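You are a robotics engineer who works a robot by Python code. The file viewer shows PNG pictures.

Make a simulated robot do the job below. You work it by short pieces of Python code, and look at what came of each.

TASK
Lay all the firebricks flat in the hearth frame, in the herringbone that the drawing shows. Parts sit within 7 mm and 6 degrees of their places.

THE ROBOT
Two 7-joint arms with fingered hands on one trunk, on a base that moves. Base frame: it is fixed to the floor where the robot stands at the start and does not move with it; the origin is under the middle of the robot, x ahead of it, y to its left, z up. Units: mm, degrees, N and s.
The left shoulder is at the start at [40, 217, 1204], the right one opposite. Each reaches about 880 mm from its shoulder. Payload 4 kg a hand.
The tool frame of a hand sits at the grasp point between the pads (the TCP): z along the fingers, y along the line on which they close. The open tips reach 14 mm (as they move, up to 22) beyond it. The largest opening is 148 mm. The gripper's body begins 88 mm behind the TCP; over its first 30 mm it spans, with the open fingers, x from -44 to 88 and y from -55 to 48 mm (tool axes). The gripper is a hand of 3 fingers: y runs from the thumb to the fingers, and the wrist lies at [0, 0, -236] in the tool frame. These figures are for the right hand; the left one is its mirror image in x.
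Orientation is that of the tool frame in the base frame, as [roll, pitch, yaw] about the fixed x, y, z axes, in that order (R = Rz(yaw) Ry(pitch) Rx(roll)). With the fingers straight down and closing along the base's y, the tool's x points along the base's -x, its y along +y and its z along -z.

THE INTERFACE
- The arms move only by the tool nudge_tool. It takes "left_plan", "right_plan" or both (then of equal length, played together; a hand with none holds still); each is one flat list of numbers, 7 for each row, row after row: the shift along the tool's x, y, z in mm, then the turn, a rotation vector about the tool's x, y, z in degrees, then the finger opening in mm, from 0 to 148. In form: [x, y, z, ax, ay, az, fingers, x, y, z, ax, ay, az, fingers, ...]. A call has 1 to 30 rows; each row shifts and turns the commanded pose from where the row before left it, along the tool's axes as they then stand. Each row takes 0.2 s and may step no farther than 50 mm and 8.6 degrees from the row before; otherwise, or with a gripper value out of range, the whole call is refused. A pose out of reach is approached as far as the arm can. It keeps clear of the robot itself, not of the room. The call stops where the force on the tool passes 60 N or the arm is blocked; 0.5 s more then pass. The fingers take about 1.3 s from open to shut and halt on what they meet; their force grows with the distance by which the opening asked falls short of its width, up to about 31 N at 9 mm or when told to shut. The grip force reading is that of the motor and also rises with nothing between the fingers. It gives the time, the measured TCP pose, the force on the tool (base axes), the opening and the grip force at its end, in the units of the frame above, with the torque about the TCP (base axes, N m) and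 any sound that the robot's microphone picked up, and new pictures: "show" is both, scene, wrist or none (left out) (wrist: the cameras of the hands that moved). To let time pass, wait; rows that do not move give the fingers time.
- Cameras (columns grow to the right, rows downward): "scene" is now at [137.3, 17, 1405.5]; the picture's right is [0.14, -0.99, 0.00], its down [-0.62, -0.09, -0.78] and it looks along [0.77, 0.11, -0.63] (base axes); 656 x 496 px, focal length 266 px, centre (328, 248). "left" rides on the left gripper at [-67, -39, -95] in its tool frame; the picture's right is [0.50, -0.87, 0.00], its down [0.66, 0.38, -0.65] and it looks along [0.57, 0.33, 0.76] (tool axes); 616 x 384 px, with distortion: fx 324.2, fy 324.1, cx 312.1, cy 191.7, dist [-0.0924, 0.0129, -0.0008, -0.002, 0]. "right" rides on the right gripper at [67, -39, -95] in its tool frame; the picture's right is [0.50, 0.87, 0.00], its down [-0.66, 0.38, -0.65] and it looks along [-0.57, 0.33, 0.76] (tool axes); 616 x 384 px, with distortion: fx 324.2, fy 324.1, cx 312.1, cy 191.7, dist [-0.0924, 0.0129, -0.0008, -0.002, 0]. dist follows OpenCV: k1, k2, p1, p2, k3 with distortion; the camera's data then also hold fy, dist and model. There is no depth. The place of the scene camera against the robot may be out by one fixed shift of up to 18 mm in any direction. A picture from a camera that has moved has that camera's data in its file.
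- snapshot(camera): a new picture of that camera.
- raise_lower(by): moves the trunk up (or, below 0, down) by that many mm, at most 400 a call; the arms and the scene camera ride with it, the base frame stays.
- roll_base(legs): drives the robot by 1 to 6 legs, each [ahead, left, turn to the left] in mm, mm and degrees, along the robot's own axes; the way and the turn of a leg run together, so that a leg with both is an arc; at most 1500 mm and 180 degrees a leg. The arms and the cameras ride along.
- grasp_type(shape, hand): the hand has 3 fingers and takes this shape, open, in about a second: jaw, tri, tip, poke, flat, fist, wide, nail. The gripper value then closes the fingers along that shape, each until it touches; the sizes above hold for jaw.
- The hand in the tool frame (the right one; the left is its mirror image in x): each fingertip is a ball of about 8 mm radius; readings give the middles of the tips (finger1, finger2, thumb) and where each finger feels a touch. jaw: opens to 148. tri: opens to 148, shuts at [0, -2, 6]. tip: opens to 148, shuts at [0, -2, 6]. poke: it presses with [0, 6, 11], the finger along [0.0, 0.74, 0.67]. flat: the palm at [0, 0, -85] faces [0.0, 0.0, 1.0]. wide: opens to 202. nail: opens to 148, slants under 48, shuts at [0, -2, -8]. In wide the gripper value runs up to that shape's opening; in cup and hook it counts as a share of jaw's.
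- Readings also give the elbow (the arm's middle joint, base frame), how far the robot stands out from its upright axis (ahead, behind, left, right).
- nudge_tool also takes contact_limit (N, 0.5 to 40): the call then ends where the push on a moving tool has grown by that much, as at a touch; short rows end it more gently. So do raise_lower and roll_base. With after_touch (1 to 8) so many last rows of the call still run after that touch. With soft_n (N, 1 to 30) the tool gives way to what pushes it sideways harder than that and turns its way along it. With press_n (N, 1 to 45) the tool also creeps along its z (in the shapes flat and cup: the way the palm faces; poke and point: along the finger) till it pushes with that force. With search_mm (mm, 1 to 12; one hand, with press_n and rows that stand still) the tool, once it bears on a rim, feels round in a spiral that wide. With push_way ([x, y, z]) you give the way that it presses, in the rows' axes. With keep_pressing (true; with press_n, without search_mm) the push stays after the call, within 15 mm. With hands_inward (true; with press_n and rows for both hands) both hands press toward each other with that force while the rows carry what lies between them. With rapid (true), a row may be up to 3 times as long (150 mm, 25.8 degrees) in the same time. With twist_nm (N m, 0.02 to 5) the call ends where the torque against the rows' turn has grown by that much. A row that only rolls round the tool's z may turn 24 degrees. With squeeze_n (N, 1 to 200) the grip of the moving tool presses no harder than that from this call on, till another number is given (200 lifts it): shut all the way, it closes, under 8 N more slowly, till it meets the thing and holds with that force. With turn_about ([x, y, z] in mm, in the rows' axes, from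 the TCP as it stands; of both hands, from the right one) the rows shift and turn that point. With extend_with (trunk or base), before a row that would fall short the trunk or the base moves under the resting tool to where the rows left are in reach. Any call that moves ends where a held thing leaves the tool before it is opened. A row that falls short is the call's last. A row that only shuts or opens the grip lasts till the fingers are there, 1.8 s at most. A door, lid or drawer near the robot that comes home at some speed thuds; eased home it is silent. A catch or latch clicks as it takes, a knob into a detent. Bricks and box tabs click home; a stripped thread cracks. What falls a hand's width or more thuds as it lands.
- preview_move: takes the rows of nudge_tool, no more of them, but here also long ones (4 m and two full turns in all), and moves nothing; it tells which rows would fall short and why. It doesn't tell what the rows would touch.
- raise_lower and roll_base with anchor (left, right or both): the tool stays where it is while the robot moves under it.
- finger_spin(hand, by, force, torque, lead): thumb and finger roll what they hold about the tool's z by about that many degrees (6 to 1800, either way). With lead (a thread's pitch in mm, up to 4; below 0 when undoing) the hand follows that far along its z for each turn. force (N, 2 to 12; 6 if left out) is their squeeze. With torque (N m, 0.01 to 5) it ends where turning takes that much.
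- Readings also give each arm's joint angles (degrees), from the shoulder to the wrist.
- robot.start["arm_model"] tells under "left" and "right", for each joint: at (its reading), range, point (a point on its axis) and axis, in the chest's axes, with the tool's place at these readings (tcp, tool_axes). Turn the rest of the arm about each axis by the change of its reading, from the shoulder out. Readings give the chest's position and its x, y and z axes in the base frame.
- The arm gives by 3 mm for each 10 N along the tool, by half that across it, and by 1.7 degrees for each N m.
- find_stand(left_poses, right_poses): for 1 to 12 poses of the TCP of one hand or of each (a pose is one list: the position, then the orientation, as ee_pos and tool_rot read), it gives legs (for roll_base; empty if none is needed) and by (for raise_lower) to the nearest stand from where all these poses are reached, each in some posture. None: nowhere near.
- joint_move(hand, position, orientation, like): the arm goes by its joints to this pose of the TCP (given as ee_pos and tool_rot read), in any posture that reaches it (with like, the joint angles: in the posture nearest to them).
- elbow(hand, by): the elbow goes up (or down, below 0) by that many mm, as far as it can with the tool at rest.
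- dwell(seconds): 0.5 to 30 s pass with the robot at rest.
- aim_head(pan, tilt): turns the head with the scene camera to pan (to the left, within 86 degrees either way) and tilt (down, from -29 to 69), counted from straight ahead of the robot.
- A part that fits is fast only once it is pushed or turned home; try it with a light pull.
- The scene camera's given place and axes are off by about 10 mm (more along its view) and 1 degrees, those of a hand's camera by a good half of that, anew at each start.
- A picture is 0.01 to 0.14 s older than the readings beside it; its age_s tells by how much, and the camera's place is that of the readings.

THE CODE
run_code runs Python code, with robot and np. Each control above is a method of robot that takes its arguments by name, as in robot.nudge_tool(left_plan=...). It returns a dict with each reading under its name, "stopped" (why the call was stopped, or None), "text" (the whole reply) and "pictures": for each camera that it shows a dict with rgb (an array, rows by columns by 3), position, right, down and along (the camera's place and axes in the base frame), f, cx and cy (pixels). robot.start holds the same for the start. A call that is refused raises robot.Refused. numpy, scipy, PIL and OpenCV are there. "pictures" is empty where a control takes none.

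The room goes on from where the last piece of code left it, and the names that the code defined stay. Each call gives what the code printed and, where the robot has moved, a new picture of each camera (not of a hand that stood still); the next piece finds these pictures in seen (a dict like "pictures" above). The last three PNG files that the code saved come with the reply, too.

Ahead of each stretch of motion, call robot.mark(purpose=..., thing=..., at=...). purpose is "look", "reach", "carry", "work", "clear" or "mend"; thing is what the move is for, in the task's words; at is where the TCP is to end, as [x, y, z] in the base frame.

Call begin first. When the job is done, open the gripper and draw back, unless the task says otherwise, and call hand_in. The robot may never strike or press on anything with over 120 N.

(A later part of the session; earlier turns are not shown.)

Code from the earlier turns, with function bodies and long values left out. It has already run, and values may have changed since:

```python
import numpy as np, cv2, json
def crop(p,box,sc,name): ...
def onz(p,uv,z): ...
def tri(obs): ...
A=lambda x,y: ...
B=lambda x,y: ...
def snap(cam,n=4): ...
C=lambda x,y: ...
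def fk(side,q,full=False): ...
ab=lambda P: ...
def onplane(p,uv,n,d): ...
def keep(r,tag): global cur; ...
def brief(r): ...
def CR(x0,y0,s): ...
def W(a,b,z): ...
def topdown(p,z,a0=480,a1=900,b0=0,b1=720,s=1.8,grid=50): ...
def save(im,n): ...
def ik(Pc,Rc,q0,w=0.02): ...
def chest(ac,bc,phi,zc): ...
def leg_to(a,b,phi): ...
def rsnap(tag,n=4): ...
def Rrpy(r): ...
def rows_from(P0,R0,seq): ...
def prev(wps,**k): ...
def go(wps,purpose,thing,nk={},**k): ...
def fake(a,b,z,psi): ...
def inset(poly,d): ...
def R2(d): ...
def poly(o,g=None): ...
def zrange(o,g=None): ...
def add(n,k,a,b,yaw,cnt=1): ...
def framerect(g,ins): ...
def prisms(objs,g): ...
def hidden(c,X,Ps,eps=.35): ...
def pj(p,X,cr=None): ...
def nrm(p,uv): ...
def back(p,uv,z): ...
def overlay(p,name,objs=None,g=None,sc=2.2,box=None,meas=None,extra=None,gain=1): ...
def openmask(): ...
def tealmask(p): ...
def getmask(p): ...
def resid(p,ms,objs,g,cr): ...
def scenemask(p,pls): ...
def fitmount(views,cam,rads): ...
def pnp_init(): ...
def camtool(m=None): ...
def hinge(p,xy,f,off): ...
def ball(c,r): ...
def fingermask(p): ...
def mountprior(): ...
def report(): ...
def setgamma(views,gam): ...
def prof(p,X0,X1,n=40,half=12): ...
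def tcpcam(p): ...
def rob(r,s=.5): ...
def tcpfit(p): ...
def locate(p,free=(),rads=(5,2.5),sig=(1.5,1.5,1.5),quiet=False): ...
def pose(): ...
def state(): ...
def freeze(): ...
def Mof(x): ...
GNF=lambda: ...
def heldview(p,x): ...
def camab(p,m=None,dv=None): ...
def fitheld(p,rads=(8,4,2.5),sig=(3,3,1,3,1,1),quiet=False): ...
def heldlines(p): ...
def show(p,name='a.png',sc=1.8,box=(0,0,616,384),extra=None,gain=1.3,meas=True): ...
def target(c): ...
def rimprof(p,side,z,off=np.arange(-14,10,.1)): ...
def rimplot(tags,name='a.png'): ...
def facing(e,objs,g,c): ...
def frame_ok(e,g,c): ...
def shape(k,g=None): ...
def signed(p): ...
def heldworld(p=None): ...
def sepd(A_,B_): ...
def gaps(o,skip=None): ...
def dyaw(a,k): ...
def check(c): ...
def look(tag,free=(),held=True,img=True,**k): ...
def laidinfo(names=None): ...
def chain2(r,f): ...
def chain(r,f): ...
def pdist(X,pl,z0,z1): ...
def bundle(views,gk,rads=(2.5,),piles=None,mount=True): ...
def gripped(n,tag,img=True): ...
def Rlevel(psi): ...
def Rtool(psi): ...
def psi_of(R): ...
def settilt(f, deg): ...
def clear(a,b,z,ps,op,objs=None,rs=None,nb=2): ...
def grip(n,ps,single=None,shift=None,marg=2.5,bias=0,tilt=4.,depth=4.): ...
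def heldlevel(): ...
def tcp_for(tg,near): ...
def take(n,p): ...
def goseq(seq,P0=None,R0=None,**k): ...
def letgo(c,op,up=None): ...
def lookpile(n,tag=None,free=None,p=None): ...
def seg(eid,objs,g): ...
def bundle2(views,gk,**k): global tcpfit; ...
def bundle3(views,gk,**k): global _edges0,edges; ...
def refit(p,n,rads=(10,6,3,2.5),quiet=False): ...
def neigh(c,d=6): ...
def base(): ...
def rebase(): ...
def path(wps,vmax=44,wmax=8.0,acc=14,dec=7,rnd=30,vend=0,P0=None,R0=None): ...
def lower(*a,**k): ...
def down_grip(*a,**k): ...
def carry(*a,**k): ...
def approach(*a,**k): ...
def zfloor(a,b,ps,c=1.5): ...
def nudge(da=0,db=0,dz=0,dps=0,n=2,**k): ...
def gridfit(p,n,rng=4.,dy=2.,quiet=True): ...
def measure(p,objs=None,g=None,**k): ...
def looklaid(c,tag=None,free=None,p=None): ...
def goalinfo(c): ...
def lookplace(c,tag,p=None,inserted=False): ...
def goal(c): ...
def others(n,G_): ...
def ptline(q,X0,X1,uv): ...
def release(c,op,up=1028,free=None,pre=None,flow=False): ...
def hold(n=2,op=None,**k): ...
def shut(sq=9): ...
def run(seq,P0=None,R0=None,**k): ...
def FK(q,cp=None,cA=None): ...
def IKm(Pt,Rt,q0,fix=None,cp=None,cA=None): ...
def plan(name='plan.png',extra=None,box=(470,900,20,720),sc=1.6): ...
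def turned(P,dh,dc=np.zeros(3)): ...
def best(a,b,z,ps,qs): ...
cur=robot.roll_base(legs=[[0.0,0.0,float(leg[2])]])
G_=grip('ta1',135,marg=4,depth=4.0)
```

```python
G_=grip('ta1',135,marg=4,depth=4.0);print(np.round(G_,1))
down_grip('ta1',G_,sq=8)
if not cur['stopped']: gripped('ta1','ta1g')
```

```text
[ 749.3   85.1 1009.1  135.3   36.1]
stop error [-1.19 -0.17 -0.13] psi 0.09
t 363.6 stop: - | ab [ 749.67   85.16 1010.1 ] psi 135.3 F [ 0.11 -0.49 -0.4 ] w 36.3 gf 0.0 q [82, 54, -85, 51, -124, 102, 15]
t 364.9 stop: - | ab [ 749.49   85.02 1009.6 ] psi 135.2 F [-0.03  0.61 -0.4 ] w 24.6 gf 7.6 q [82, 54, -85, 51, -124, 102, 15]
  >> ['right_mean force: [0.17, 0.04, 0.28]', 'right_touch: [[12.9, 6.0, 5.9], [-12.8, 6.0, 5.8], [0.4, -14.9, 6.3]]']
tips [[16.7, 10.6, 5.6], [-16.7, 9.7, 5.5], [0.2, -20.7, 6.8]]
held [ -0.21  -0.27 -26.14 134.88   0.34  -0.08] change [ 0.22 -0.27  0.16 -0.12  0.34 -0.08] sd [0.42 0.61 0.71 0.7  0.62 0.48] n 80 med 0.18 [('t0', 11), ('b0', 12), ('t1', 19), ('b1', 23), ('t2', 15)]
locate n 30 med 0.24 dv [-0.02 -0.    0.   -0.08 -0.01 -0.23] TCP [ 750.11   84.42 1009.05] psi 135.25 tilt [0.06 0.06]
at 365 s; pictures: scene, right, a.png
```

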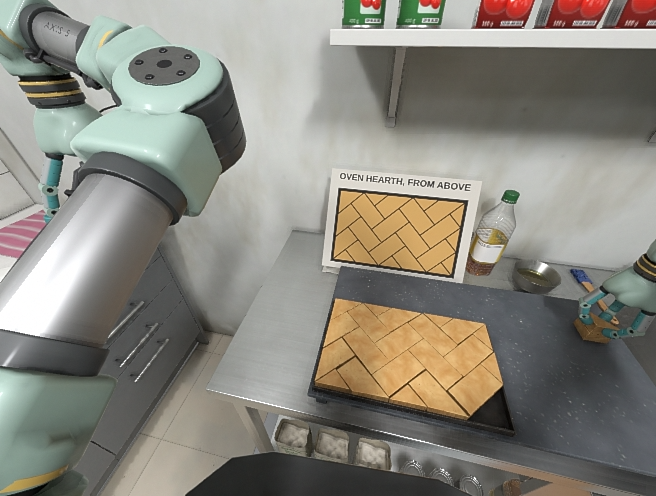

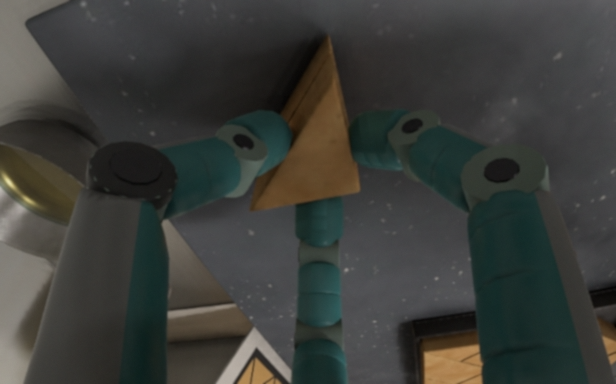

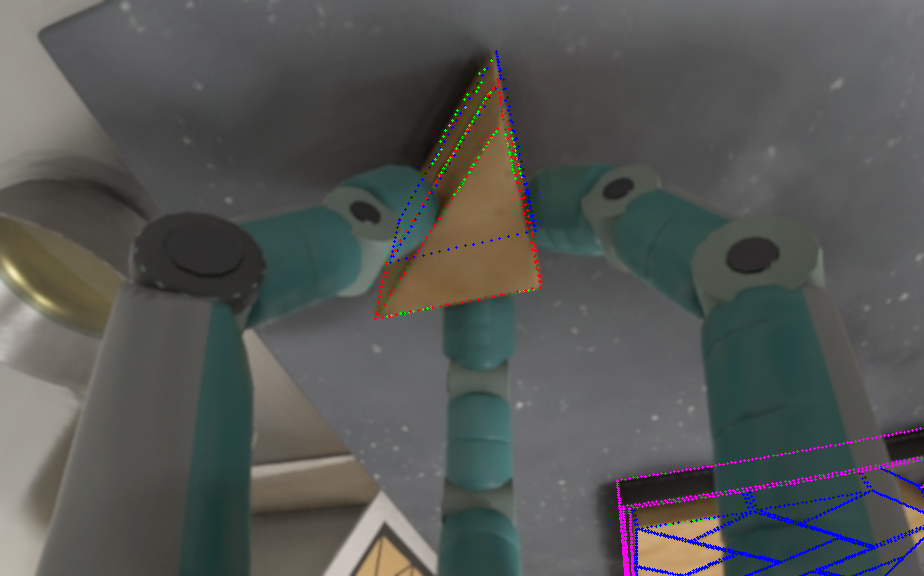

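```python
goalinfo('s8')
p=carry('s8',(-2.5,-2.0),90,zc=1045)
fitheld(p,rads=(4,2.5,2),sig=(2,2,0.7,4,1.5,1.5));check('s8')
show(p,'b.png',sc=4,box=(200,10,430,240))
```

```text
s8 goal vs nominal 2.0 1.9 -0.07 {'W8': 0.7, 's7': 4.3, 'near': 5.2, 'right': 3.3}
stop error [ 0.82 -0.69  0.65] psi -0.09
t 368.6 stop: - | ab [ 535.05  336.71 1016.8 ] psi 90.1 F [-0.11  0.49 -0.9 ] w 24.6 gf 8.3 q [69, 60, -74, 132, -139, 117, 125]
  >> ['right_touch: [[12.8, 6.1, 5.8], [-13.7, 6.3, 6.2], [0.5, -15.1, 6.3]]']
held [ -0.67  -0.1  -26.18 135.02   0.39  -0.4 ] change [-0.46  0.17 -0.04  0.15  0.05 -0.32] sd [0.2  0.38 0.28 0.51 0.29 0.27] n 84 med 0.29 [('t0', 13), ('b0', 13), ('t1', 18), ('b1', 24), ('t2', 16)]
locate n 78 med 0.29 dv [-0.05 -0.01 -0.    0.46  0.05 -0.03] TCP [ 535.22  336.82 1016.61] psi 90.16 tilt [-0.2  -0.23]
    W8 [555.69 374.61 133.98] shift [0. 0. 0.] pts 0
    s7 [ 607.43  335.71 -135.67] shift [0. 0. 0.] pts 0
piece-goal da -1.7 db -1.5 dyaw 0.13 | bottom 29.2 over floor | tilt [0.55 0.07] gaps {'W8': 2.9, 's7': 4.4, 'near': 3.5, 'right': 1.8}
W8 vs nominal 2.9 0.3 -1.03 vs goal 0.6 -1.9 {'W7': 0.7, 'W6': 2.2, 'Td': 5.8, 's7': 1.2, 'near': 5.4, 'right': 1.8}
s7 vs nominal 1.6 -0.3 -0.68 vs goal -0.1 -2.7 {'s6': 3.7, 'W7': 2.0, 'W8': 1.2, 'right': 0.7}
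held [ -0.51   0.13 -25.81 135.25   0.44  -1.5 ] change [-0.18  0.35  0.34  0.34  0.09 -1.34] sd [0.23 0.49 0.51 0.53 0.81 0.32] n 84 med 0.12 [('t0', 13), ('b0', 13), ('t1', 18), ('b1', 24), ('t2', 16)]
piece-goal da -2.1 db -1.7 dyaw 0.46 | bottom 29.5 over floor | tilt [ 0.64 -1.27] gaps {'W8': 3.1, 's7': 4.6, 'near': 3.2, 'right': 1.4}
at 369 s; pictures: scene, right, a.png, b.png
```

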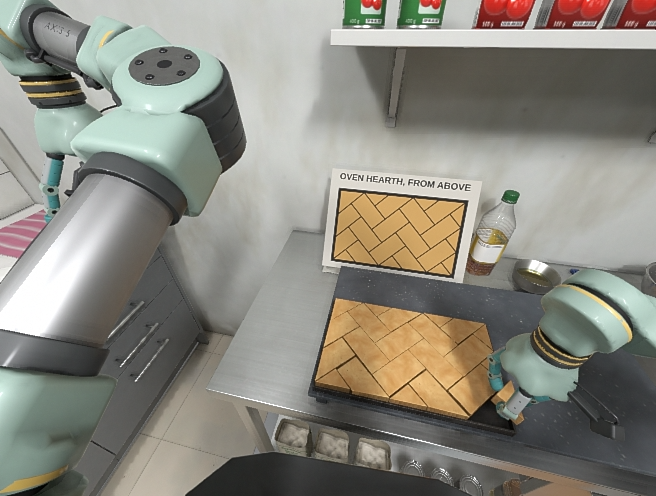

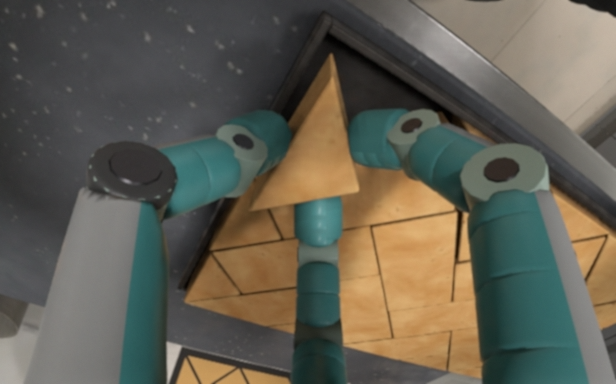

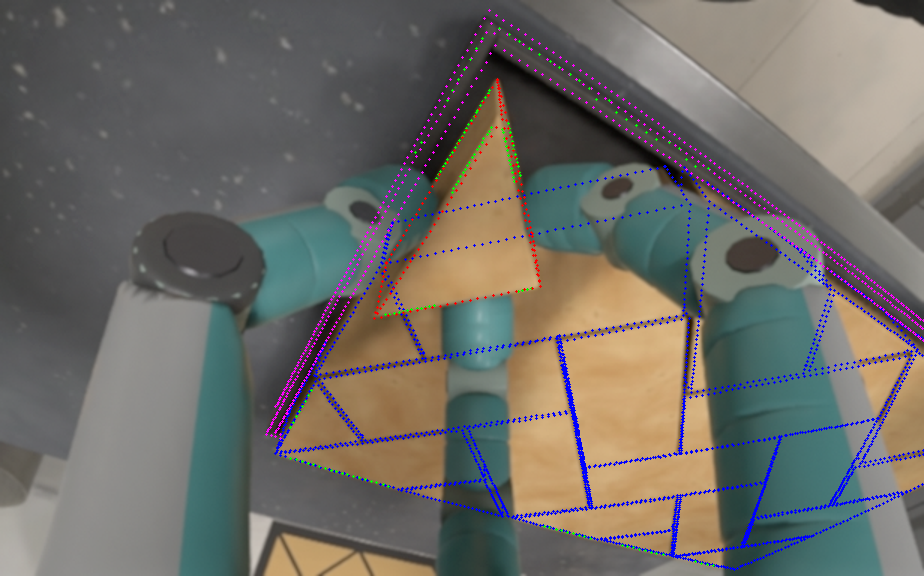

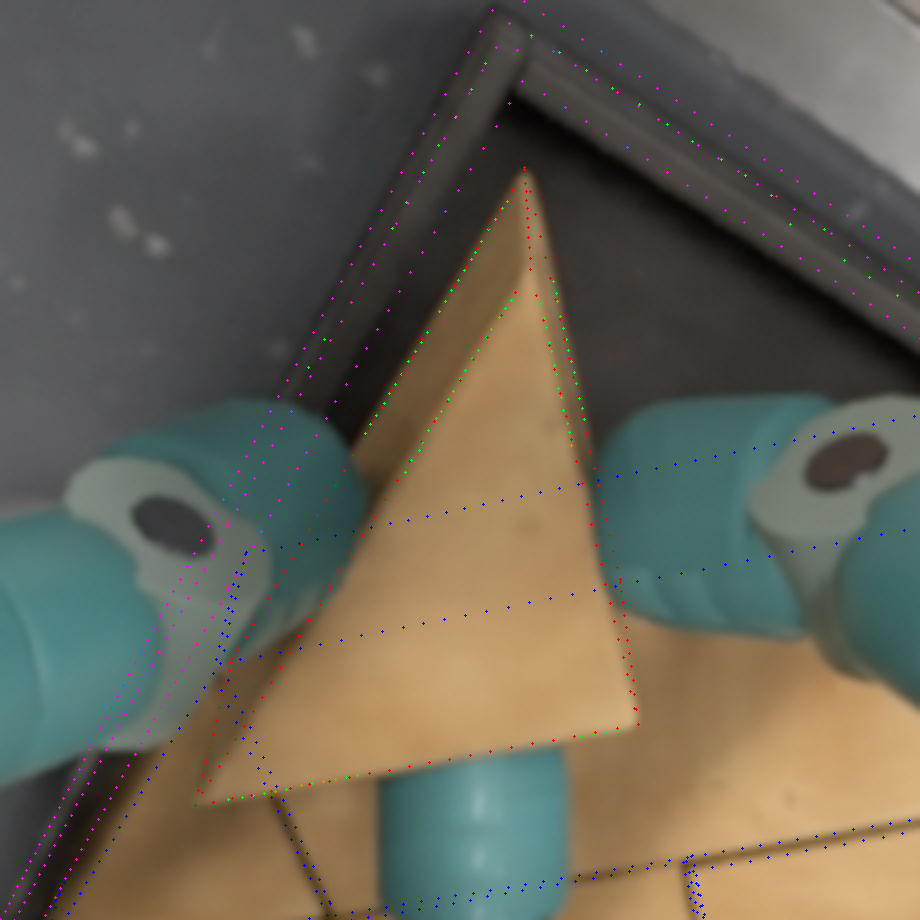

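```python
lower('s8',np.array([-2.2,-1.6]))
```

```text
stop error [ 0.9   0.72 -1.33] psi 0.10
end [537.22 338.4 ] 1001.299999999997 in 1009.6086071347976 drop 14.2
t 370.2 stop: - | ab [ 536.94  338.86 1000.3 ] psi 89.6 F [-1.66 -0.36 -1.3 ] w 24.6 gf 8.0 q [66, 59, -75, 131, -141, 115, 126]
  >> ['right_touch: [[13.7, 4.7, 5.5], [-13.7, 6.3, 5.1], [0.2, -14.8, 6.0]]']
held [ -0.5    0.14 -25.8  135.25   0.44  -1.51] change [ 0.01  0.01  0.01 -0.   -0.   -0.01] sd [0.28 0.4  0.28 0.51 0.29 0.29] n 47 med 0.07 [('t0', 13), ('t1', 18), ('t2', 16)]
locate n 87 med 0.16 dv [-0.01 -0.02 -0.    0.48  0.28  0.27] TCP [ 537.48  339.16 1000.43] psi 89.63 tilt [ 0.21 -0.12]
    W8 [555.63 374.55 133.99] shift [-0.06 -0.06  0.01] pts 4
    s7 [ 607.42  335.5  -135.68] shift [-0.   -0.21 -0.01] pts 8
piece-goal da 0.4 db 0.8 dyaw -0.06 | bottom 13.3 over floor | tilt [ 0.22 -1.38] gaps {'W8': -0.1, 's7': 4.7, 'near': 5.5, 'right': 4.0}
W8 vs nominal 2.9 0.2 -1.02 vs goal 0.6 -2.0 {'W7': 0.8, 'W6': 2.3, 'Td': 5.8, 's7': 1.3, 'near': 5.4, 'right': 1.7}
s7 vs nominal 1.6 -0.5 -0.69 vs goal -0.1 -2.9 {'s6': 3.9, 'W7': 2.2, 'W8': 1.3, 'right': 0.5}
at 370 s; pictures: scene, right, a.png
```

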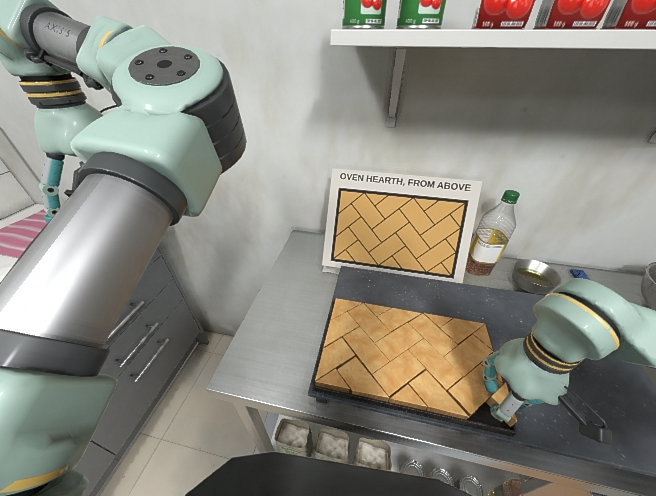

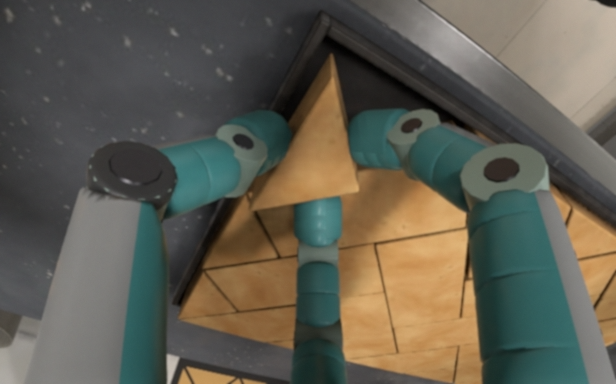

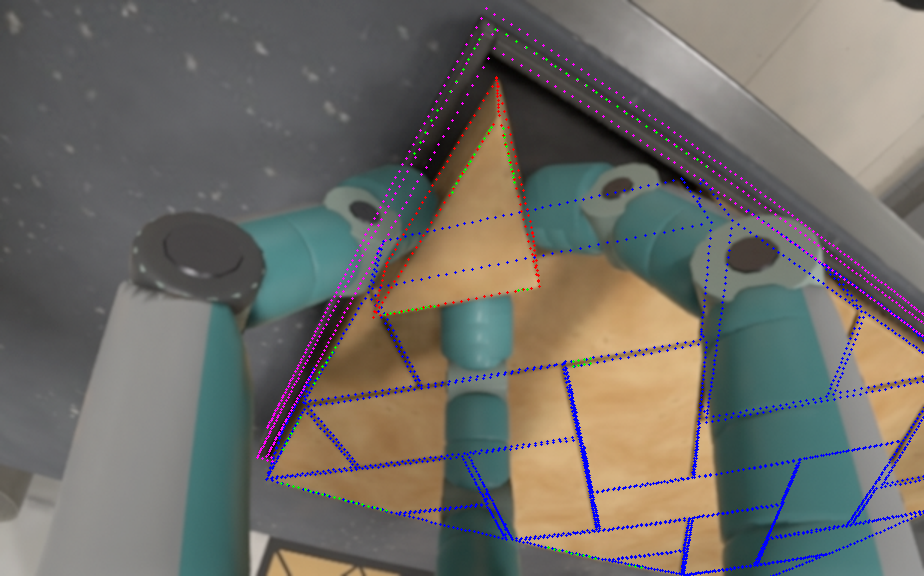

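```python
release('s8',38,pre=(-0.2,-1.3,0.3),free=['W8'])
```

```text
t 371.6 stop: - | ab [ 537.98  337.35 1004.3 ] psi 89.6 F [-0.68 -0.15 -0.6 ] w 38.9 gf 0.1 q [66, 59, -74, 131, -141, 115, 126]
t 372.9 stop: - | ab [ 536.02  338.36 1029.5 ] psi 89.6 F [0.2  0.04 0.8 ] w 39.2 gf 0.0 q [70, 60, -73, 132, -138, 118, 125]
grid s8 [ 0.61 -0.37  0.29  1.  ] 58
grid W8 [ 0.58 -1.01  1.63  0.  ] 67
locate n 172 med 0.3 dv [-0.03 -0.02 -0.   -0.74 -0.18  0.41] TCP [ 536.17  338.38 1029.25] psi 89.63 tilt [0.08 0.31]
    W8 [554.8  375.92 133.99] shift [ 0.14 -0.3   0.01] pts 20
    s8 [ 537.28  336.73 -134.  ] shift [ 0.36 -0.54  0.  ] pts 45
W8 vs nominal 2.0 1.6 -1.02 vs goal -0.3 -0.6 {'W7': 0.4, 'W6': 1.9, 'Td': 4.2, 's7': 2.9, 's8': 1.0, 'near': 4.5, 'right': 3.1}
s8 vs nominal 2.2 0.8 0.99 vs goal -0.3 -1.7 {'W8': 1.0, 's7': 3.7, 'near': 5.6, 'right': 1.6}
at 373 s; pictures: scene, right, a.png
```

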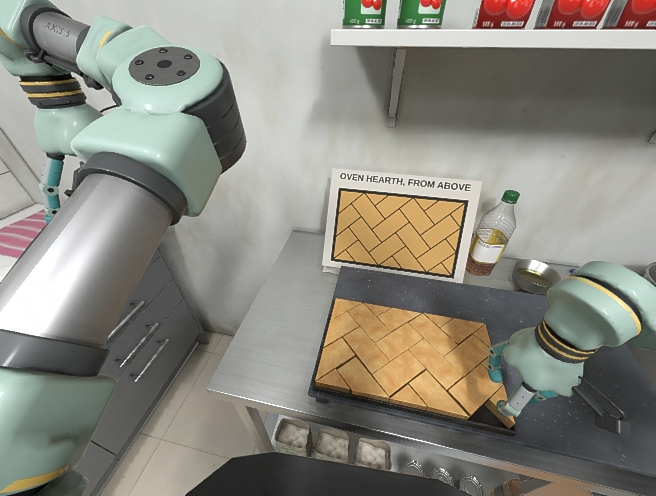

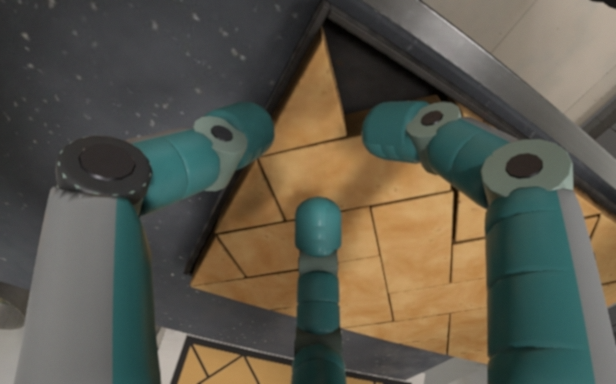

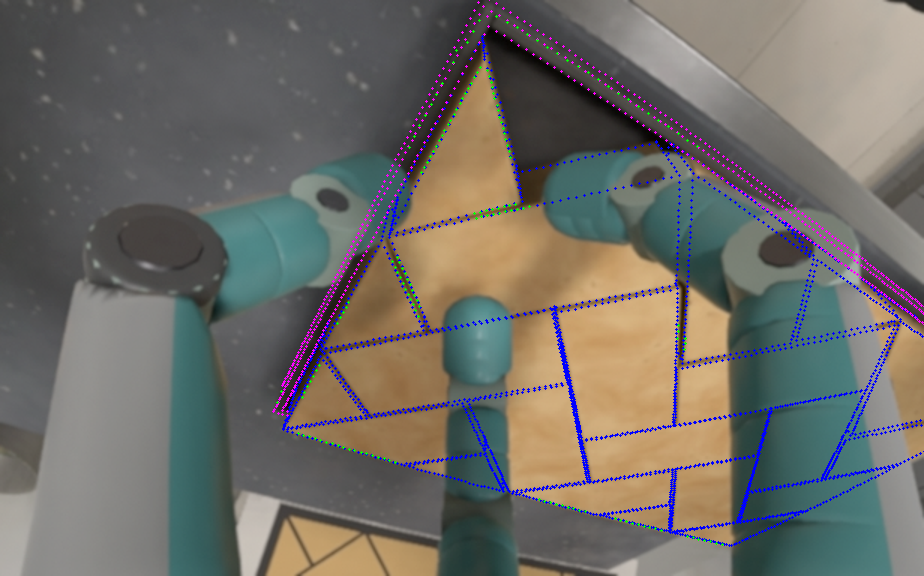

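```python
goalinfo('s5')
G_=grip('ta0',255,marg=4,depth=4.0);print(np.round(G_,1))
approach('ta0',G_,zc=1035,free=[])
```

```text
s5 goal vs nominal 2.8 2.3 0.00 {'W8': 1.0, 'Td': 6.1, 's8': 2.4, 'near': 4.6, 'right': 5.1}
[749.3  85.1 984.1 255.3  36.1]
stop error [-1.11  0.52  1.25] psi -0.00
t 379.5 stop: - | ab [ 750.73   82.63 1004.9 ] psi 255.0 F [-0.15  0.68 -0.5 ] w 38.4 gf 0.0 q [87, 53, -98, 49, -114, 97, -104]
refit ta0 [749.75  85.   -90.16] shift [ 0.15  0.18 -0.5 ] n 98 med 0.21 [('t0', 23), ('t1', 17), ('b1', 24), ('t2', 17), ('b2', 17)]
locate n 98 med 0.2 dv [ 0.    0.04 -0.   -0.68 -0.04  0.41] TCP [ 750.11   83.14 1005.48] psi 255.00 tilt [-0.3   0.07]
at 380 s; pictures: scene, right, a.png
```

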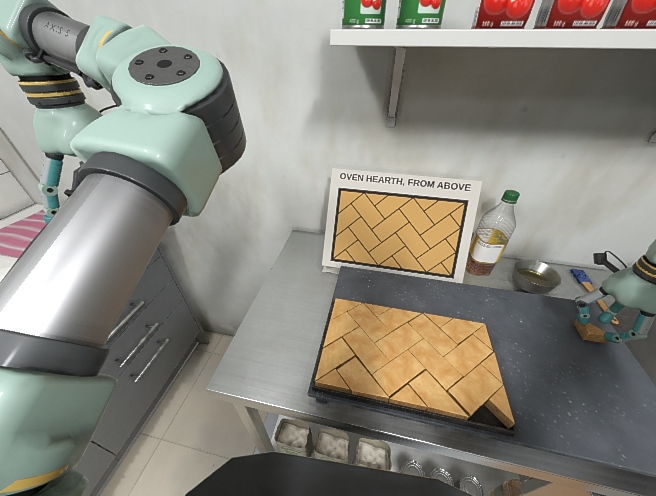

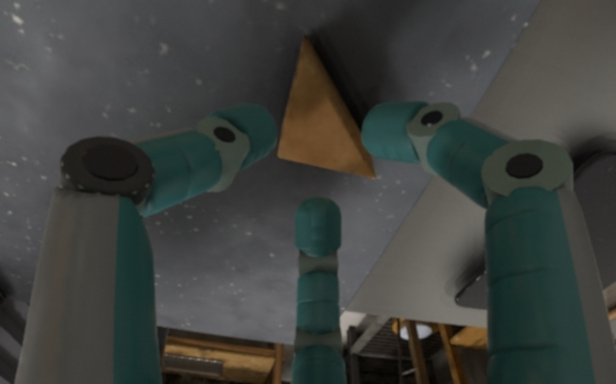

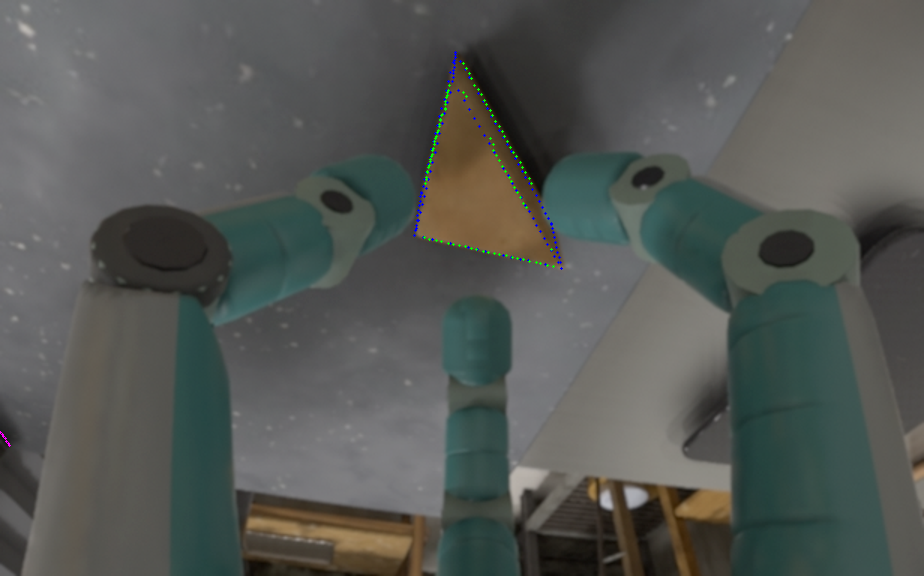

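```python
G_=grip('ta0',255,marg=4,depth=4.2);print(np.round(G_,1))
down_grip('ta0',G_,sq=8)
if not cur['stopped']: gripped('ta0','ta0g')
```

```text
[749.5  85.4 983.9 254.8  36.1]
stop error [ 0.82 -1.98  0.38] psi -0.34
t 381.2 stop: - | ab [748.17  84.52 983.1 ] psi 255.0 F [-0.39 -0.09  0.4 ] w 38.4 gf 0.1 q [84, 53, -97, 51, -114, 94, -101]
t 382.7 stop: - | ab [748.27  84.03 982.8 ] psi 255.0 F [-0.15 -0.24  0.  ] w 26.7 gf 5.7 q [84, 53, -97, 50, -114, 93, -101]
  >> ['right_mean force: [0.08, -0.18, 0.2]', 'right_touch: [[12.6, 8.5, 6.0], [-10.9, 8.1, 5.4], [0.6, -13.5, 5.4]]']
tips [[18.2, 10.4, 5.9], [-16.9, 10.2, 5.4], [0.4, -20.8, 5.0]]
held [  0.42   0.19 -26.08  14.46   0.22  -0.26] change [ 0.21 -0.18  0.02 -0.54  0.22 -0.26] sd [0.42 0.47 0.6  0.37 0.55 0.52] n 94 med 0.14 [('t0', 16), ('t1', 26), ('b1', 20), ('v1', 5), ('t2', 13), ('b2', 14)]
locate n 0 med None dv [0. 0. 0. 0. 0. 0.] TCP [748.79  84.42 982.74] psi 255.01 tilt [ 0.23 -0.26]
at 383 s; pictures: scene, right, a.png
```

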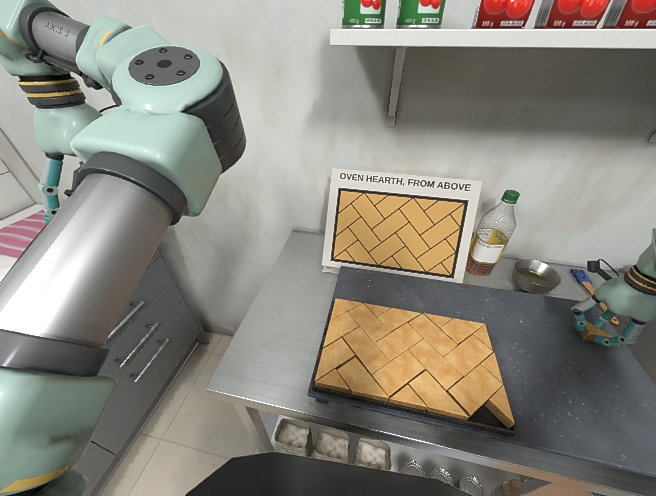

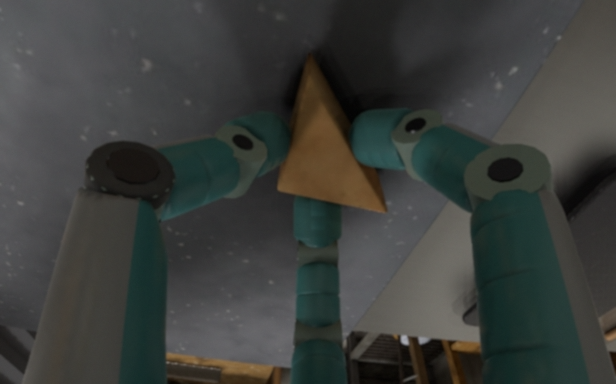

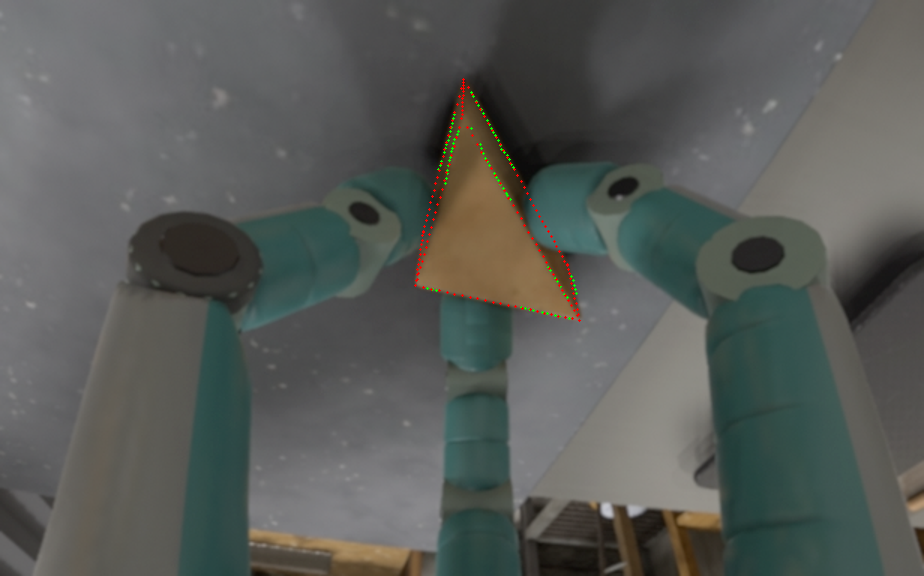

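```python
p=carry('s5',(-3,-0.5),120,zc=1035)
fitheld(p,rads=(4,2.5,2),sig=(2,2,0.7,4,1.5,1.5));check('s5')
show(p,'b.png',sc=4,box=(220,10,450,240))
```

```text
stop error [-0.74 -0.96 -0.46] psi 0.19
t 388.7 stop: - | ab [ 513.12  359.36 1019.1 ] psi 120.9 F [ 0.21  1.38 -1.1 ] w 25.6 gf 7.8 q [71, 58, -78, 136, -139, 116, 102]
  >> ['right_touch: [[14.4, 7.8, 6.0], [-11.2, 8.5, 4.6], [1.2, -13.7, 4.2]]']
held [  0.49   0.92 -26.1   14.39  -0.02  -0.02] change [ 0.07  0.74 -0.02 -0.06 -0.25  0.23] sd [0.29 0.21 0.28 0.42 0.27 0.26] n 97 med 0.57 [('t0', 15), ('t1', 26), ('b1', 23), ('v1', 4), ('t2', 13), ('b2', 16)]
locate n 134 med 0.25 dv [-0.01 -0.02 -0.   -0.11  0.68 -0.04] TCP [ 513.44  359.37 1018.86] psi 120.89 tilt [-0.22  0.22]
    W8 [554.8  375.92 133.99] shift [0. 0. 0.] pts 0
    s8 [ 537.97  336.08 -134.2 ] shift [ 0.69 -0.64 -0.2 ] pts 48
piece-goal da -4.4 db 0.7 dyaw 0.32 | bottom 31.5 over floor | tilt [ 0.46 -0.31] gaps {'W8': 3.6, 'Td': 4.8, 'near': 0.0, 'right': 5.7}
W8 vs nominal 2.0 1.6 -1.02 vs goal -0.3 -0.6 {'W7': 0.4, 'W6': 1.9, 'Td': 4.2, 's7': 2.9, 's8': 1.1, 'near': 4.5, 'right': 3.1}
s8 vs nominal 2.9 0.1 0.79 vs goal 0.4 -2.3 {'W8': 1.1, 's7': 2.7, 'near': 6.3, 'right': 1.1}
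held [  0.16   1.24 -25.46  15.12  -0.64   1.03] change [-0.28  0.87  0.63  0.68 -0.8   1.23] sd [0.34 0.29 0.46 0.36 0.43 0.52] n 95 med 0.16 [('t0', 15), ('t1', 26), ('b1', 23), ('v1', 2), ('t2', 13), ('b2', 16)]
piece-goal da -5.0 db -0.0 dyaw 0.99 | bottom 32.1 over floor | tilt [-0.85  0.33] gaps {'W8': 4.3, 'Td': 6.1, 'near': -1.0, 'right': 4.9}
at 389 s; pictures: scene, right, a.png, b.png
```

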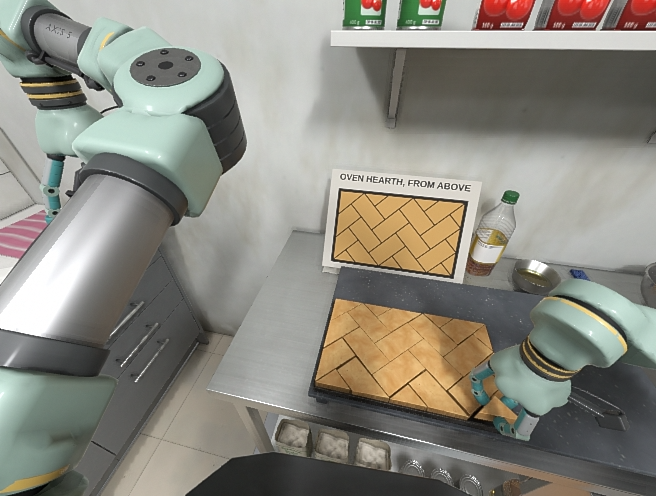

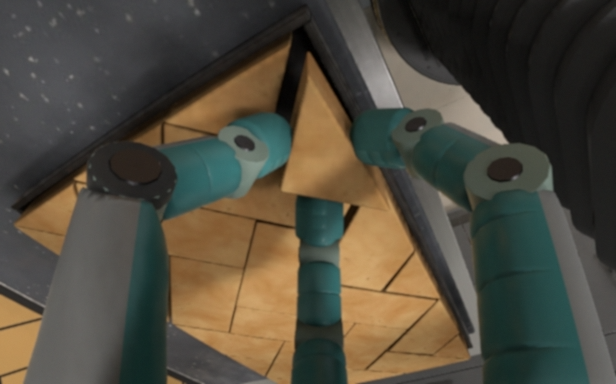

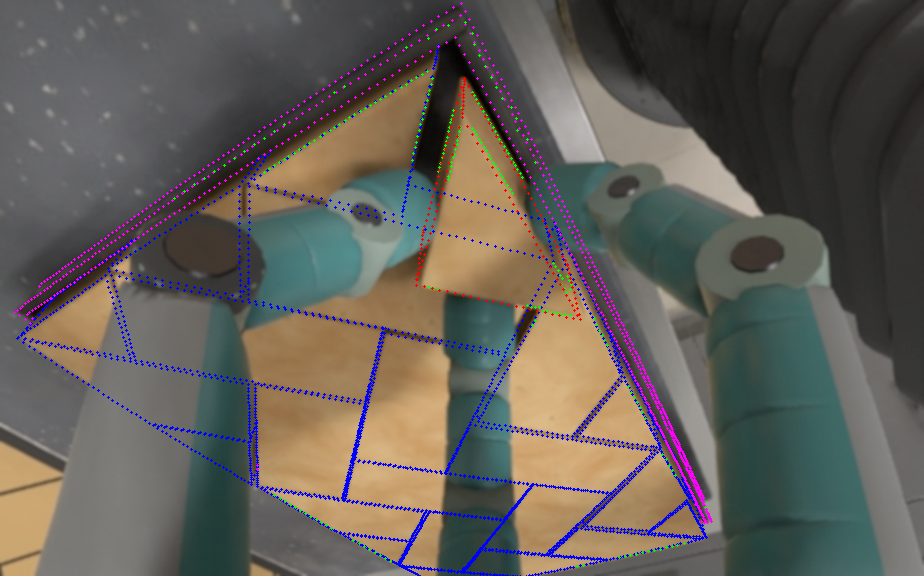

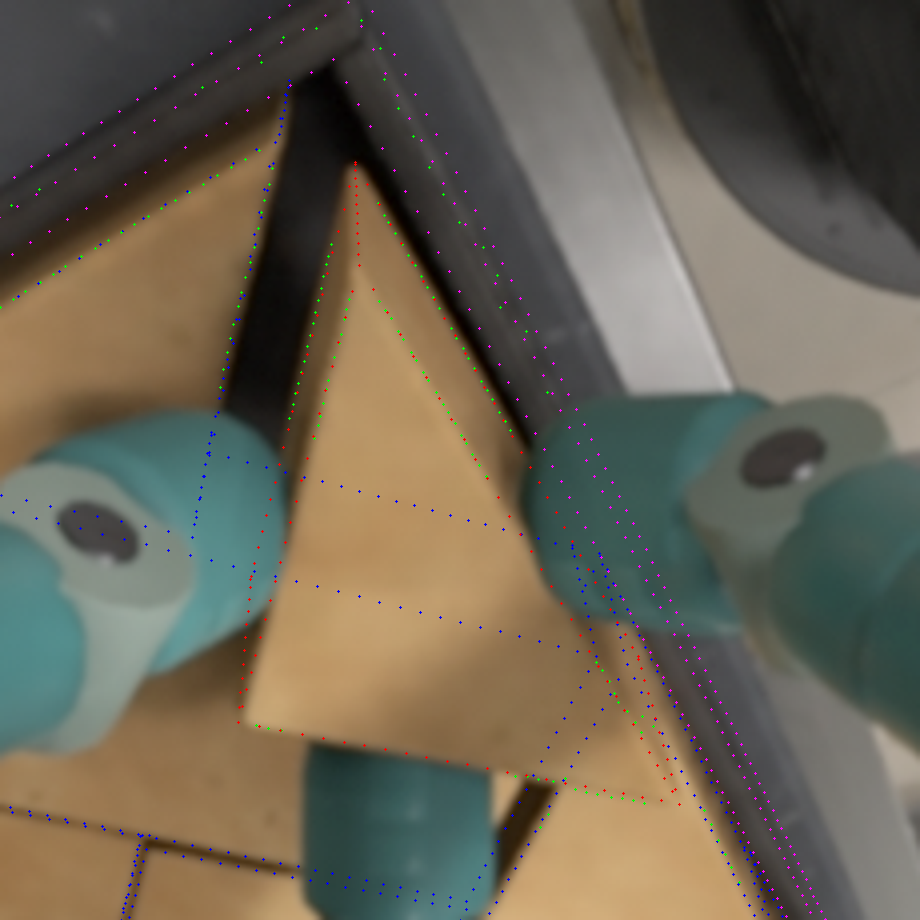

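```python
lower('s5',np.array([-2.2,-0.3]),push=(-0.7,-1.2))
```

```text
stop error [-1.11  1.16  0.98] psi 0.34
end [517.62 358.25] 1000.6999999999969 in 1009.2587502177358 drop 13.9
t 390.3 stop: - | ab [ 519.61  358.73 1001.6 ] psi 119.8 F [-0.66  0.68 -1.  ] w 25.6 gf 7.6 q [69, 57, -80, 134, -141, 113, 103]
  >> ['right_touch: [[14.8, 8.2, 6.7], [-10.7, 8.9, 4.6], [1.7, -13.7, 4.8]]']
held [  0.24   1.31 -25.42  15.43  -0.66   1.02] change [ 0.08  0.08  0.04  0.32 -0.03 -0.01] sd [0.29 0.24 0.28 0.4  0.29 0.29] n 54 med 0.18 [('t0', 15), ('t1', 26), ('t2', 13)]
locate n 115 med 0.26 dv [-0.    0.01  0.05  0.    0.46 -0.2 ] TCP [ 519.59  358.55 1001.01] psi 119.92 tilt [-0.09 -0.25]
    W8 [555.05 375.66 133.99] shift [ 0.25 -0.25 -0.01] pts 11
    s8 [ 537.97  335.9  -134.49] shift [ 0.   -0.18 -0.29] pts 32
piece-goal da 1.2 db -1.0 dyaw 0.11 | bottom 14.3 over floor | tilt [-0.98  0.82] gaps {'W8': 0.8, 's8': 2.1, 'near': 5.7, 'right': 4.1}
W8 vs nominal 2.3 1.3 -1.02 vs goal -0.0 -0.9 {'W7': 0.4, 'W6': 1.9, 'Td': 4.6, 's7': 2.5, 's8': 1.4, 'near': 4.8, 'right': 2.8}
s8 vs nominal 2.9 -0.0 0.50 vs goal 0.4 -2.5 {'W8': 1.4, 's7': 2.5, 'near': 6.2, 'right': 1.1}
at 390 s; pictures: scene, right, a.png
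```

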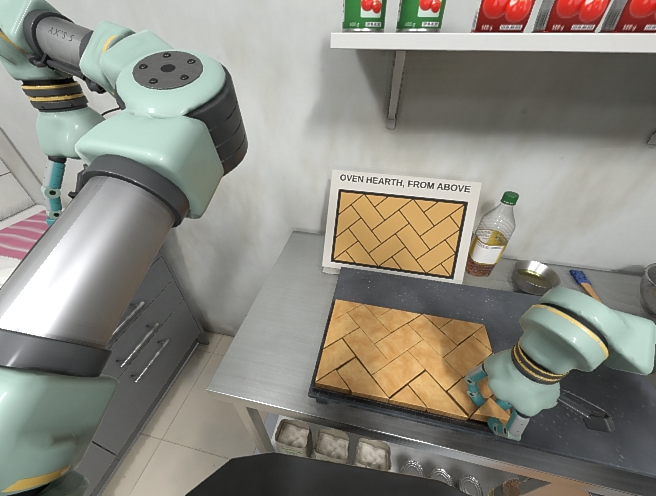

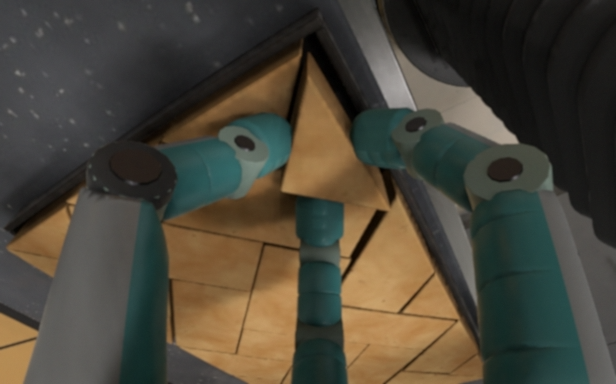

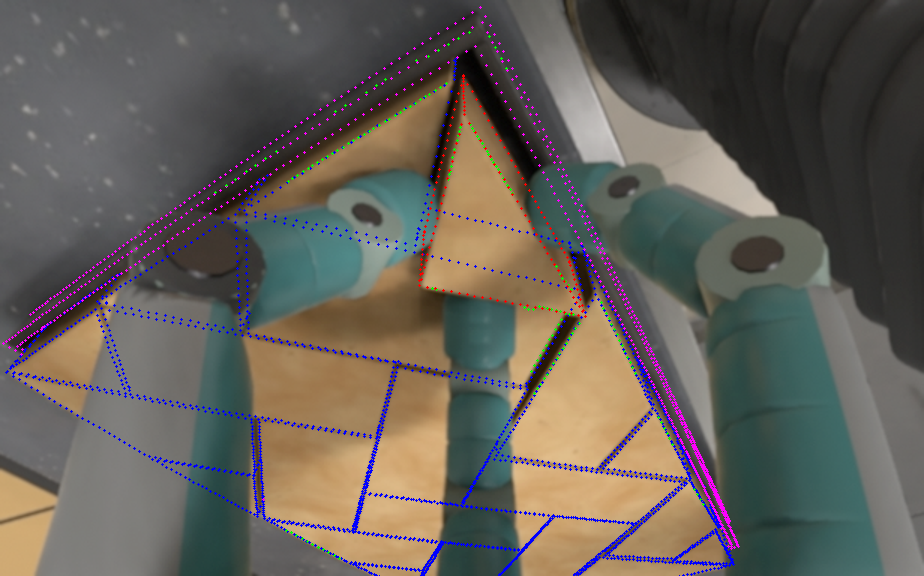

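```python
release('s5',38,pre=(-1.5,-0.2,0.0),free=['W8','s8'])
```

```text
t 392.4 stop: - | ab [ 517.75  357.4  1000.3 ] psi 119.8 F [-0.81  0.44  2.7 ] w 39.7 gf 0.1 q [69, 57, -80, 134, -141, 113, 104]
  >> ['right_touch: [-, [-23.8, 13.0, 15.0], -]']
t 393.6 stop: - | ab [ 516.28  357.08 1028.3 ] psi 119.9 F [-0.45  1.13 -0.4 ] w 37.8 gf 0.0 q [72, 58, -78, 136, -138, 116, 103]
grid s5 [ 0.66  0.29 -0.37 -0.5 ] 62
grid W8 [ 0.76 -0.02 -0.68  0.  ] 63
grid s8 [ 0.76 -0.68 -0.35  0.  ] 51
locate n 250 med 0.17 dv [-0.03 -0.03 -0.06  0.13  0.07  0.17] TCP [ 516.66  357.61 1028.2 ] psi 119.86 tilt [0.12 0.29]
    W8 [555.8  374.67 133.94] shift [ 0.65 -0.29 -0.03] pts 33
    s8 [ 538.41  335.64 -134.5 ] shift [ 0.81  0.19 -0.02] pts 50
    s5 [516.66 357.37 134.64] shift [-0.35  0.04  0.07] pts 58
W8 vs nominal 3.0 0.3 -1.07 vs goal 0.7 -1.9 {'W7': 0.6, 'W6': 2.0, 'Td': 5.8, 's7': 1.3, 's8': 1.1, 's5': 2.4, 'near': 5.6, 'right': 1.8}
s8 vs nominal 3.3 -0.3 0.49 vs goal 0.8 -2.8 {'W8': 1.1, 's7': 2.0, 's5': 3.2, 'near': 6.6, 'right': 0.8}
s5 vs nominal 2.3 0.7 -0.37 vs goal -0.5 -1.6 {'W8': 2.4, 'Td': 7.0, 's8': 3.2, 'near': 3.8, 'right': 3.6}
at 394 s; pictures: scene, right, a.png
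```

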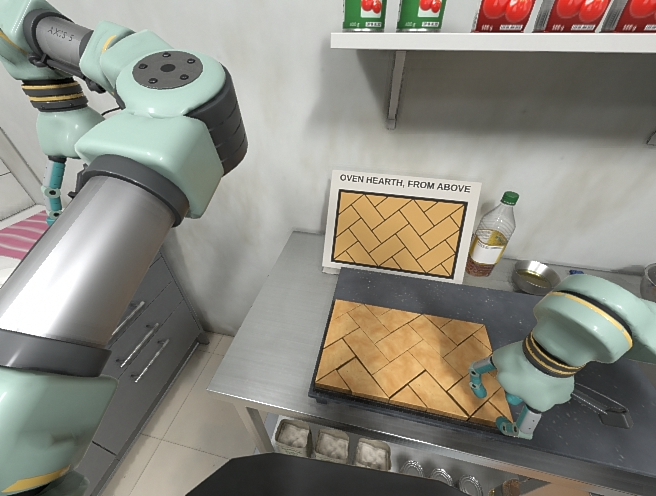

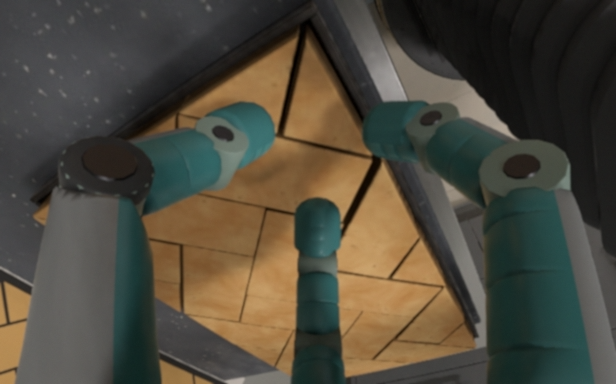

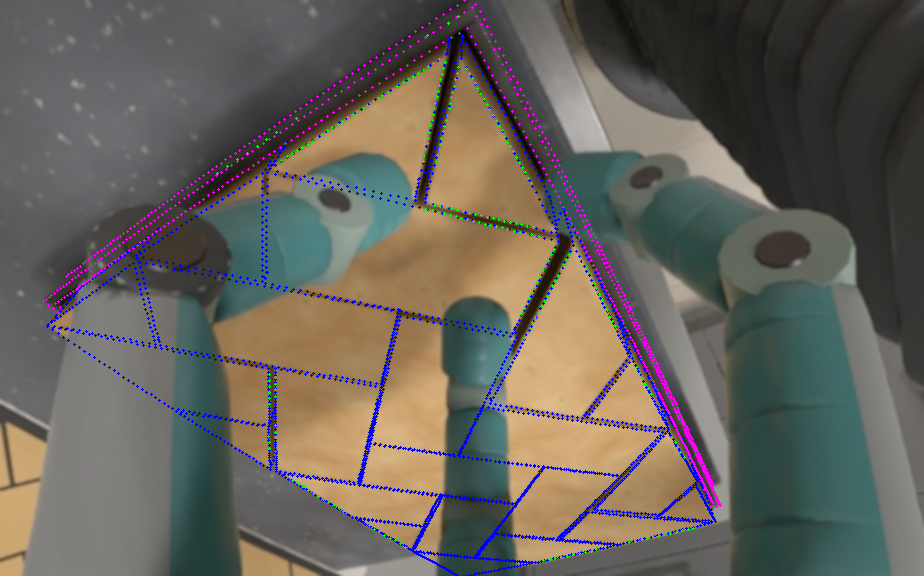

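```python
rebase();P0,R0=pose();q=np.ravel(ab(P0))
wps=[(q[0]+4,q[1]-6,q[2]+45,122,60),(585,265,1150,150,148)]
seq=path(wps,rnd=35)
r=robot.preview_move(right_plan=rows_from(P0,R0,seq));print(len(seq),r['text'])
if r['text'].startswith('every row'):
    go(wps,'clear','firebricks',rnd=35)
    p=look('final',held=False)
    laidinfo()
    ps_=snap('scene');crop(ps_,(295,160,535,445),4,'b.png')
```

```text
stop error [-1.44 -0.74  0.2 ] psi -0.06
10 every row is in reach
right fingertips at the last pose, as now bent (base frame): [[602.0, 126.0, 1143.0], [633.0, 160.0, 1143.0], [647.0, 116.0, 1143.0]]
t 396.3 stop: - | ab [ 584.2   264.32 1151.3 ] psi 149.9 F [ 0.34 -0.64 -0.3 ] w 144.4 gf 0.0 q [96, 66, -82, 117, -126, 126, 42]
locate n 143 med 0.19 dv [-0.06 -0.04 -0.02  0.35 -0.65 -0.33] TCP [ 585.42  262.86 1150.86] psi 149.81 tilt [-0.12  0.03]
T vs nominal 0.8 0.7 -0.02 vs goal 0.1 0.1 {'Tf': 0.9, 'W1': 1.4, 's1': 3.2, 'far': 1.0, 'left': 0.7}
Tf vs nominal 1.9 0.9 0.19 vs goal 0.5 0.4 {'T': 0.9, 'W1': 1.2, 'W2': 2.2, 'Te': 1.8, 'left': 0.4}
W1 vs nominal 1.0 1.1 -0.44 vs goal -0.0 0.1 {'T': 1.4, 'Tf': 1.2, 's1': 1.1, 'Ta': 1.8, 'W3': 1.0, 'W2': -0.1, 'far': 1.1}
s1 vs nominal 0.5 1.3 0.09 vs goal -0.1 0.2 {'T': 3.2, 'W1': 1.1, 'Ta': 0.9, 'far': 1.3}
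Ta vs nominal 1.0 1.3 -0.85 vs goal 0.2 -0.0 {'W1': 1.8, 's1': 0.9, 'W5': 2.1, 's2': 5.2, 'W3': 1.2, 'far': 0.6}
W5 vs nominal 0.3 1.1 -0.42 vs goal -0.8 -0.7 {'Ta': 2.1, 's2': 3.4, 'Tb': 2.9, 'W3': 1.0, 'W7': 1.6, 'W6': 0.9, 'far': 1.8}
s2 vs nominal 1.5 -0.2 0.08 vs goal 0.9 -2.1 {'Ta': 5.2, 'W5': 3.4, 'Tb': 1.1, 'far': 0.3}
Tb vs nominal 1.0 0.6 -0.69 vs goal 0.3 -1.6 {'W5': 2.9, 's2': 1.1, 's6': 1.0, 'W7': 1.9, 'far': 0.5, 'right': 3.2}
W3 vs nominal 1.9 1.3 0.07 vs goal 0.4 -0.0 {'W1': 1.0, 'Ta': 1.2, 'W5': 1.0, 'W2': 0.7, 'W6': 1.0, 'W4': 0.4}
W2 vs nominal 2.5 0.1 0.06 vs goal 0.6 -0.8 {'Tf': 2.2, 'W1': -0.1, 'W3': 0.7, 'W4': 0.3, 'Te': 2.6, 'Tc': 3.3}
s6 vs nominal 0.3 1.2 0.80 vs goal -0.5 -1.3 {'Tb': 1.0, 'W7': 1.9, 's7': 3.9, 'far': 2.7, 'right': 2.1}
W7 vs nominal 0.4 1.3 0.17 vs goal -1.1 -0.9 {'W5': 1.6, 'Tb': 1.9, 's6': 1.9, 'W6': 1.1, 'W8': 0.6, 's7': 2.2, 'right': 3.1}
W6 vs nominal 2.5 2.2 -0.03 vs goal 0.6 0.4 {'W5': 0.9, 'W3': 1.0, 'W7': 1.1, 'W4': 0.4, 'W8': 2.0, 'Td': 2.9}
W4 vs nominal 3.8 1.3 0.34 vs goal 1.5 -0.0 {'W3': 0.4, 'W2': 0.3, 'W6': 0.4, 'Tc': 2.0, 'Td': 2.6, 's4': 3.4, 'near': 5.9}
Te vs nominal 2.2 0.7 0.13 vs goal -0.0 0.1 {'Tf': 1.8, 'W2': 2.6, 'Tc': 4.2, 's3': 2.5, 'near': 5.3, 'left': 0.7}
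Tc vs nominal -0.2 -0.9 1.76 vs goal -2.8 -1.8 {'W2': 3.3, 'W4': 2.0, 'Te': 4.2, 's3': 0.9, 's4': 1.5, 'near': 1.1}
s3 vs nominal 1.2 0.9 0.35 vs goal -1.6 0.3 {'Te': 2.5, 'Tc': 0.9, 'near': 2.8, 'left': 2.0}
W8 vs nominal 3.0 0.3 -1.07 vs goal 0.7 -1.9 {'W7': 0.6, 'W6': 2.0, 'Td': 5.8, 's7': 1.3, 's8': 1.1, 's5': 2.4, 'near': 5.6, 'right': 1.8}
Td vs nominal 0.8 2.9 -0.97 vs goal -1.9 1.2 {'W6': 2.9, 'W4': 2.6, 'W8': 5.8, 's4': 1.7, 's5': 7.0, 'near': 1.7}
s4 vs nominal 0.5 2.1 -0.06 vs goal -2.3 0.7 {'W4': 3.4, 'Tc': 1.5, 'Td': 1.7, 'near': 2.3}
s7 vs nominal 1.6 -0.5 -0.69 vs goal -0.1 -2.9 {'s6': 3.9, 'W7': 2.2, 'W8': 1.3, 's8': 2.0, 'right': 0.5}
s8 vs nominal 3.3 -0.3 0.49 vs goal 0.8 -2.8 {'W8': 1.1, 's7': 2.0, 's5': 3.2, 'near': 6.6, 'right': 0.8}
s5 vs nominal 2.3 0.7 -0.37 vs goal -0.5 -1.6 {'W8': 2.4, 'Td': 7.0, 's8': 3.2, 'near': 3.8, 'right': 3.6}
scene diff 1.1572957372339099 [array([ 406.7,  527.2, 1510.3]), array([ 406.7,  527.2, 1510.3])]
at 396 s; pictures: scene, right, a.png, b.png
```

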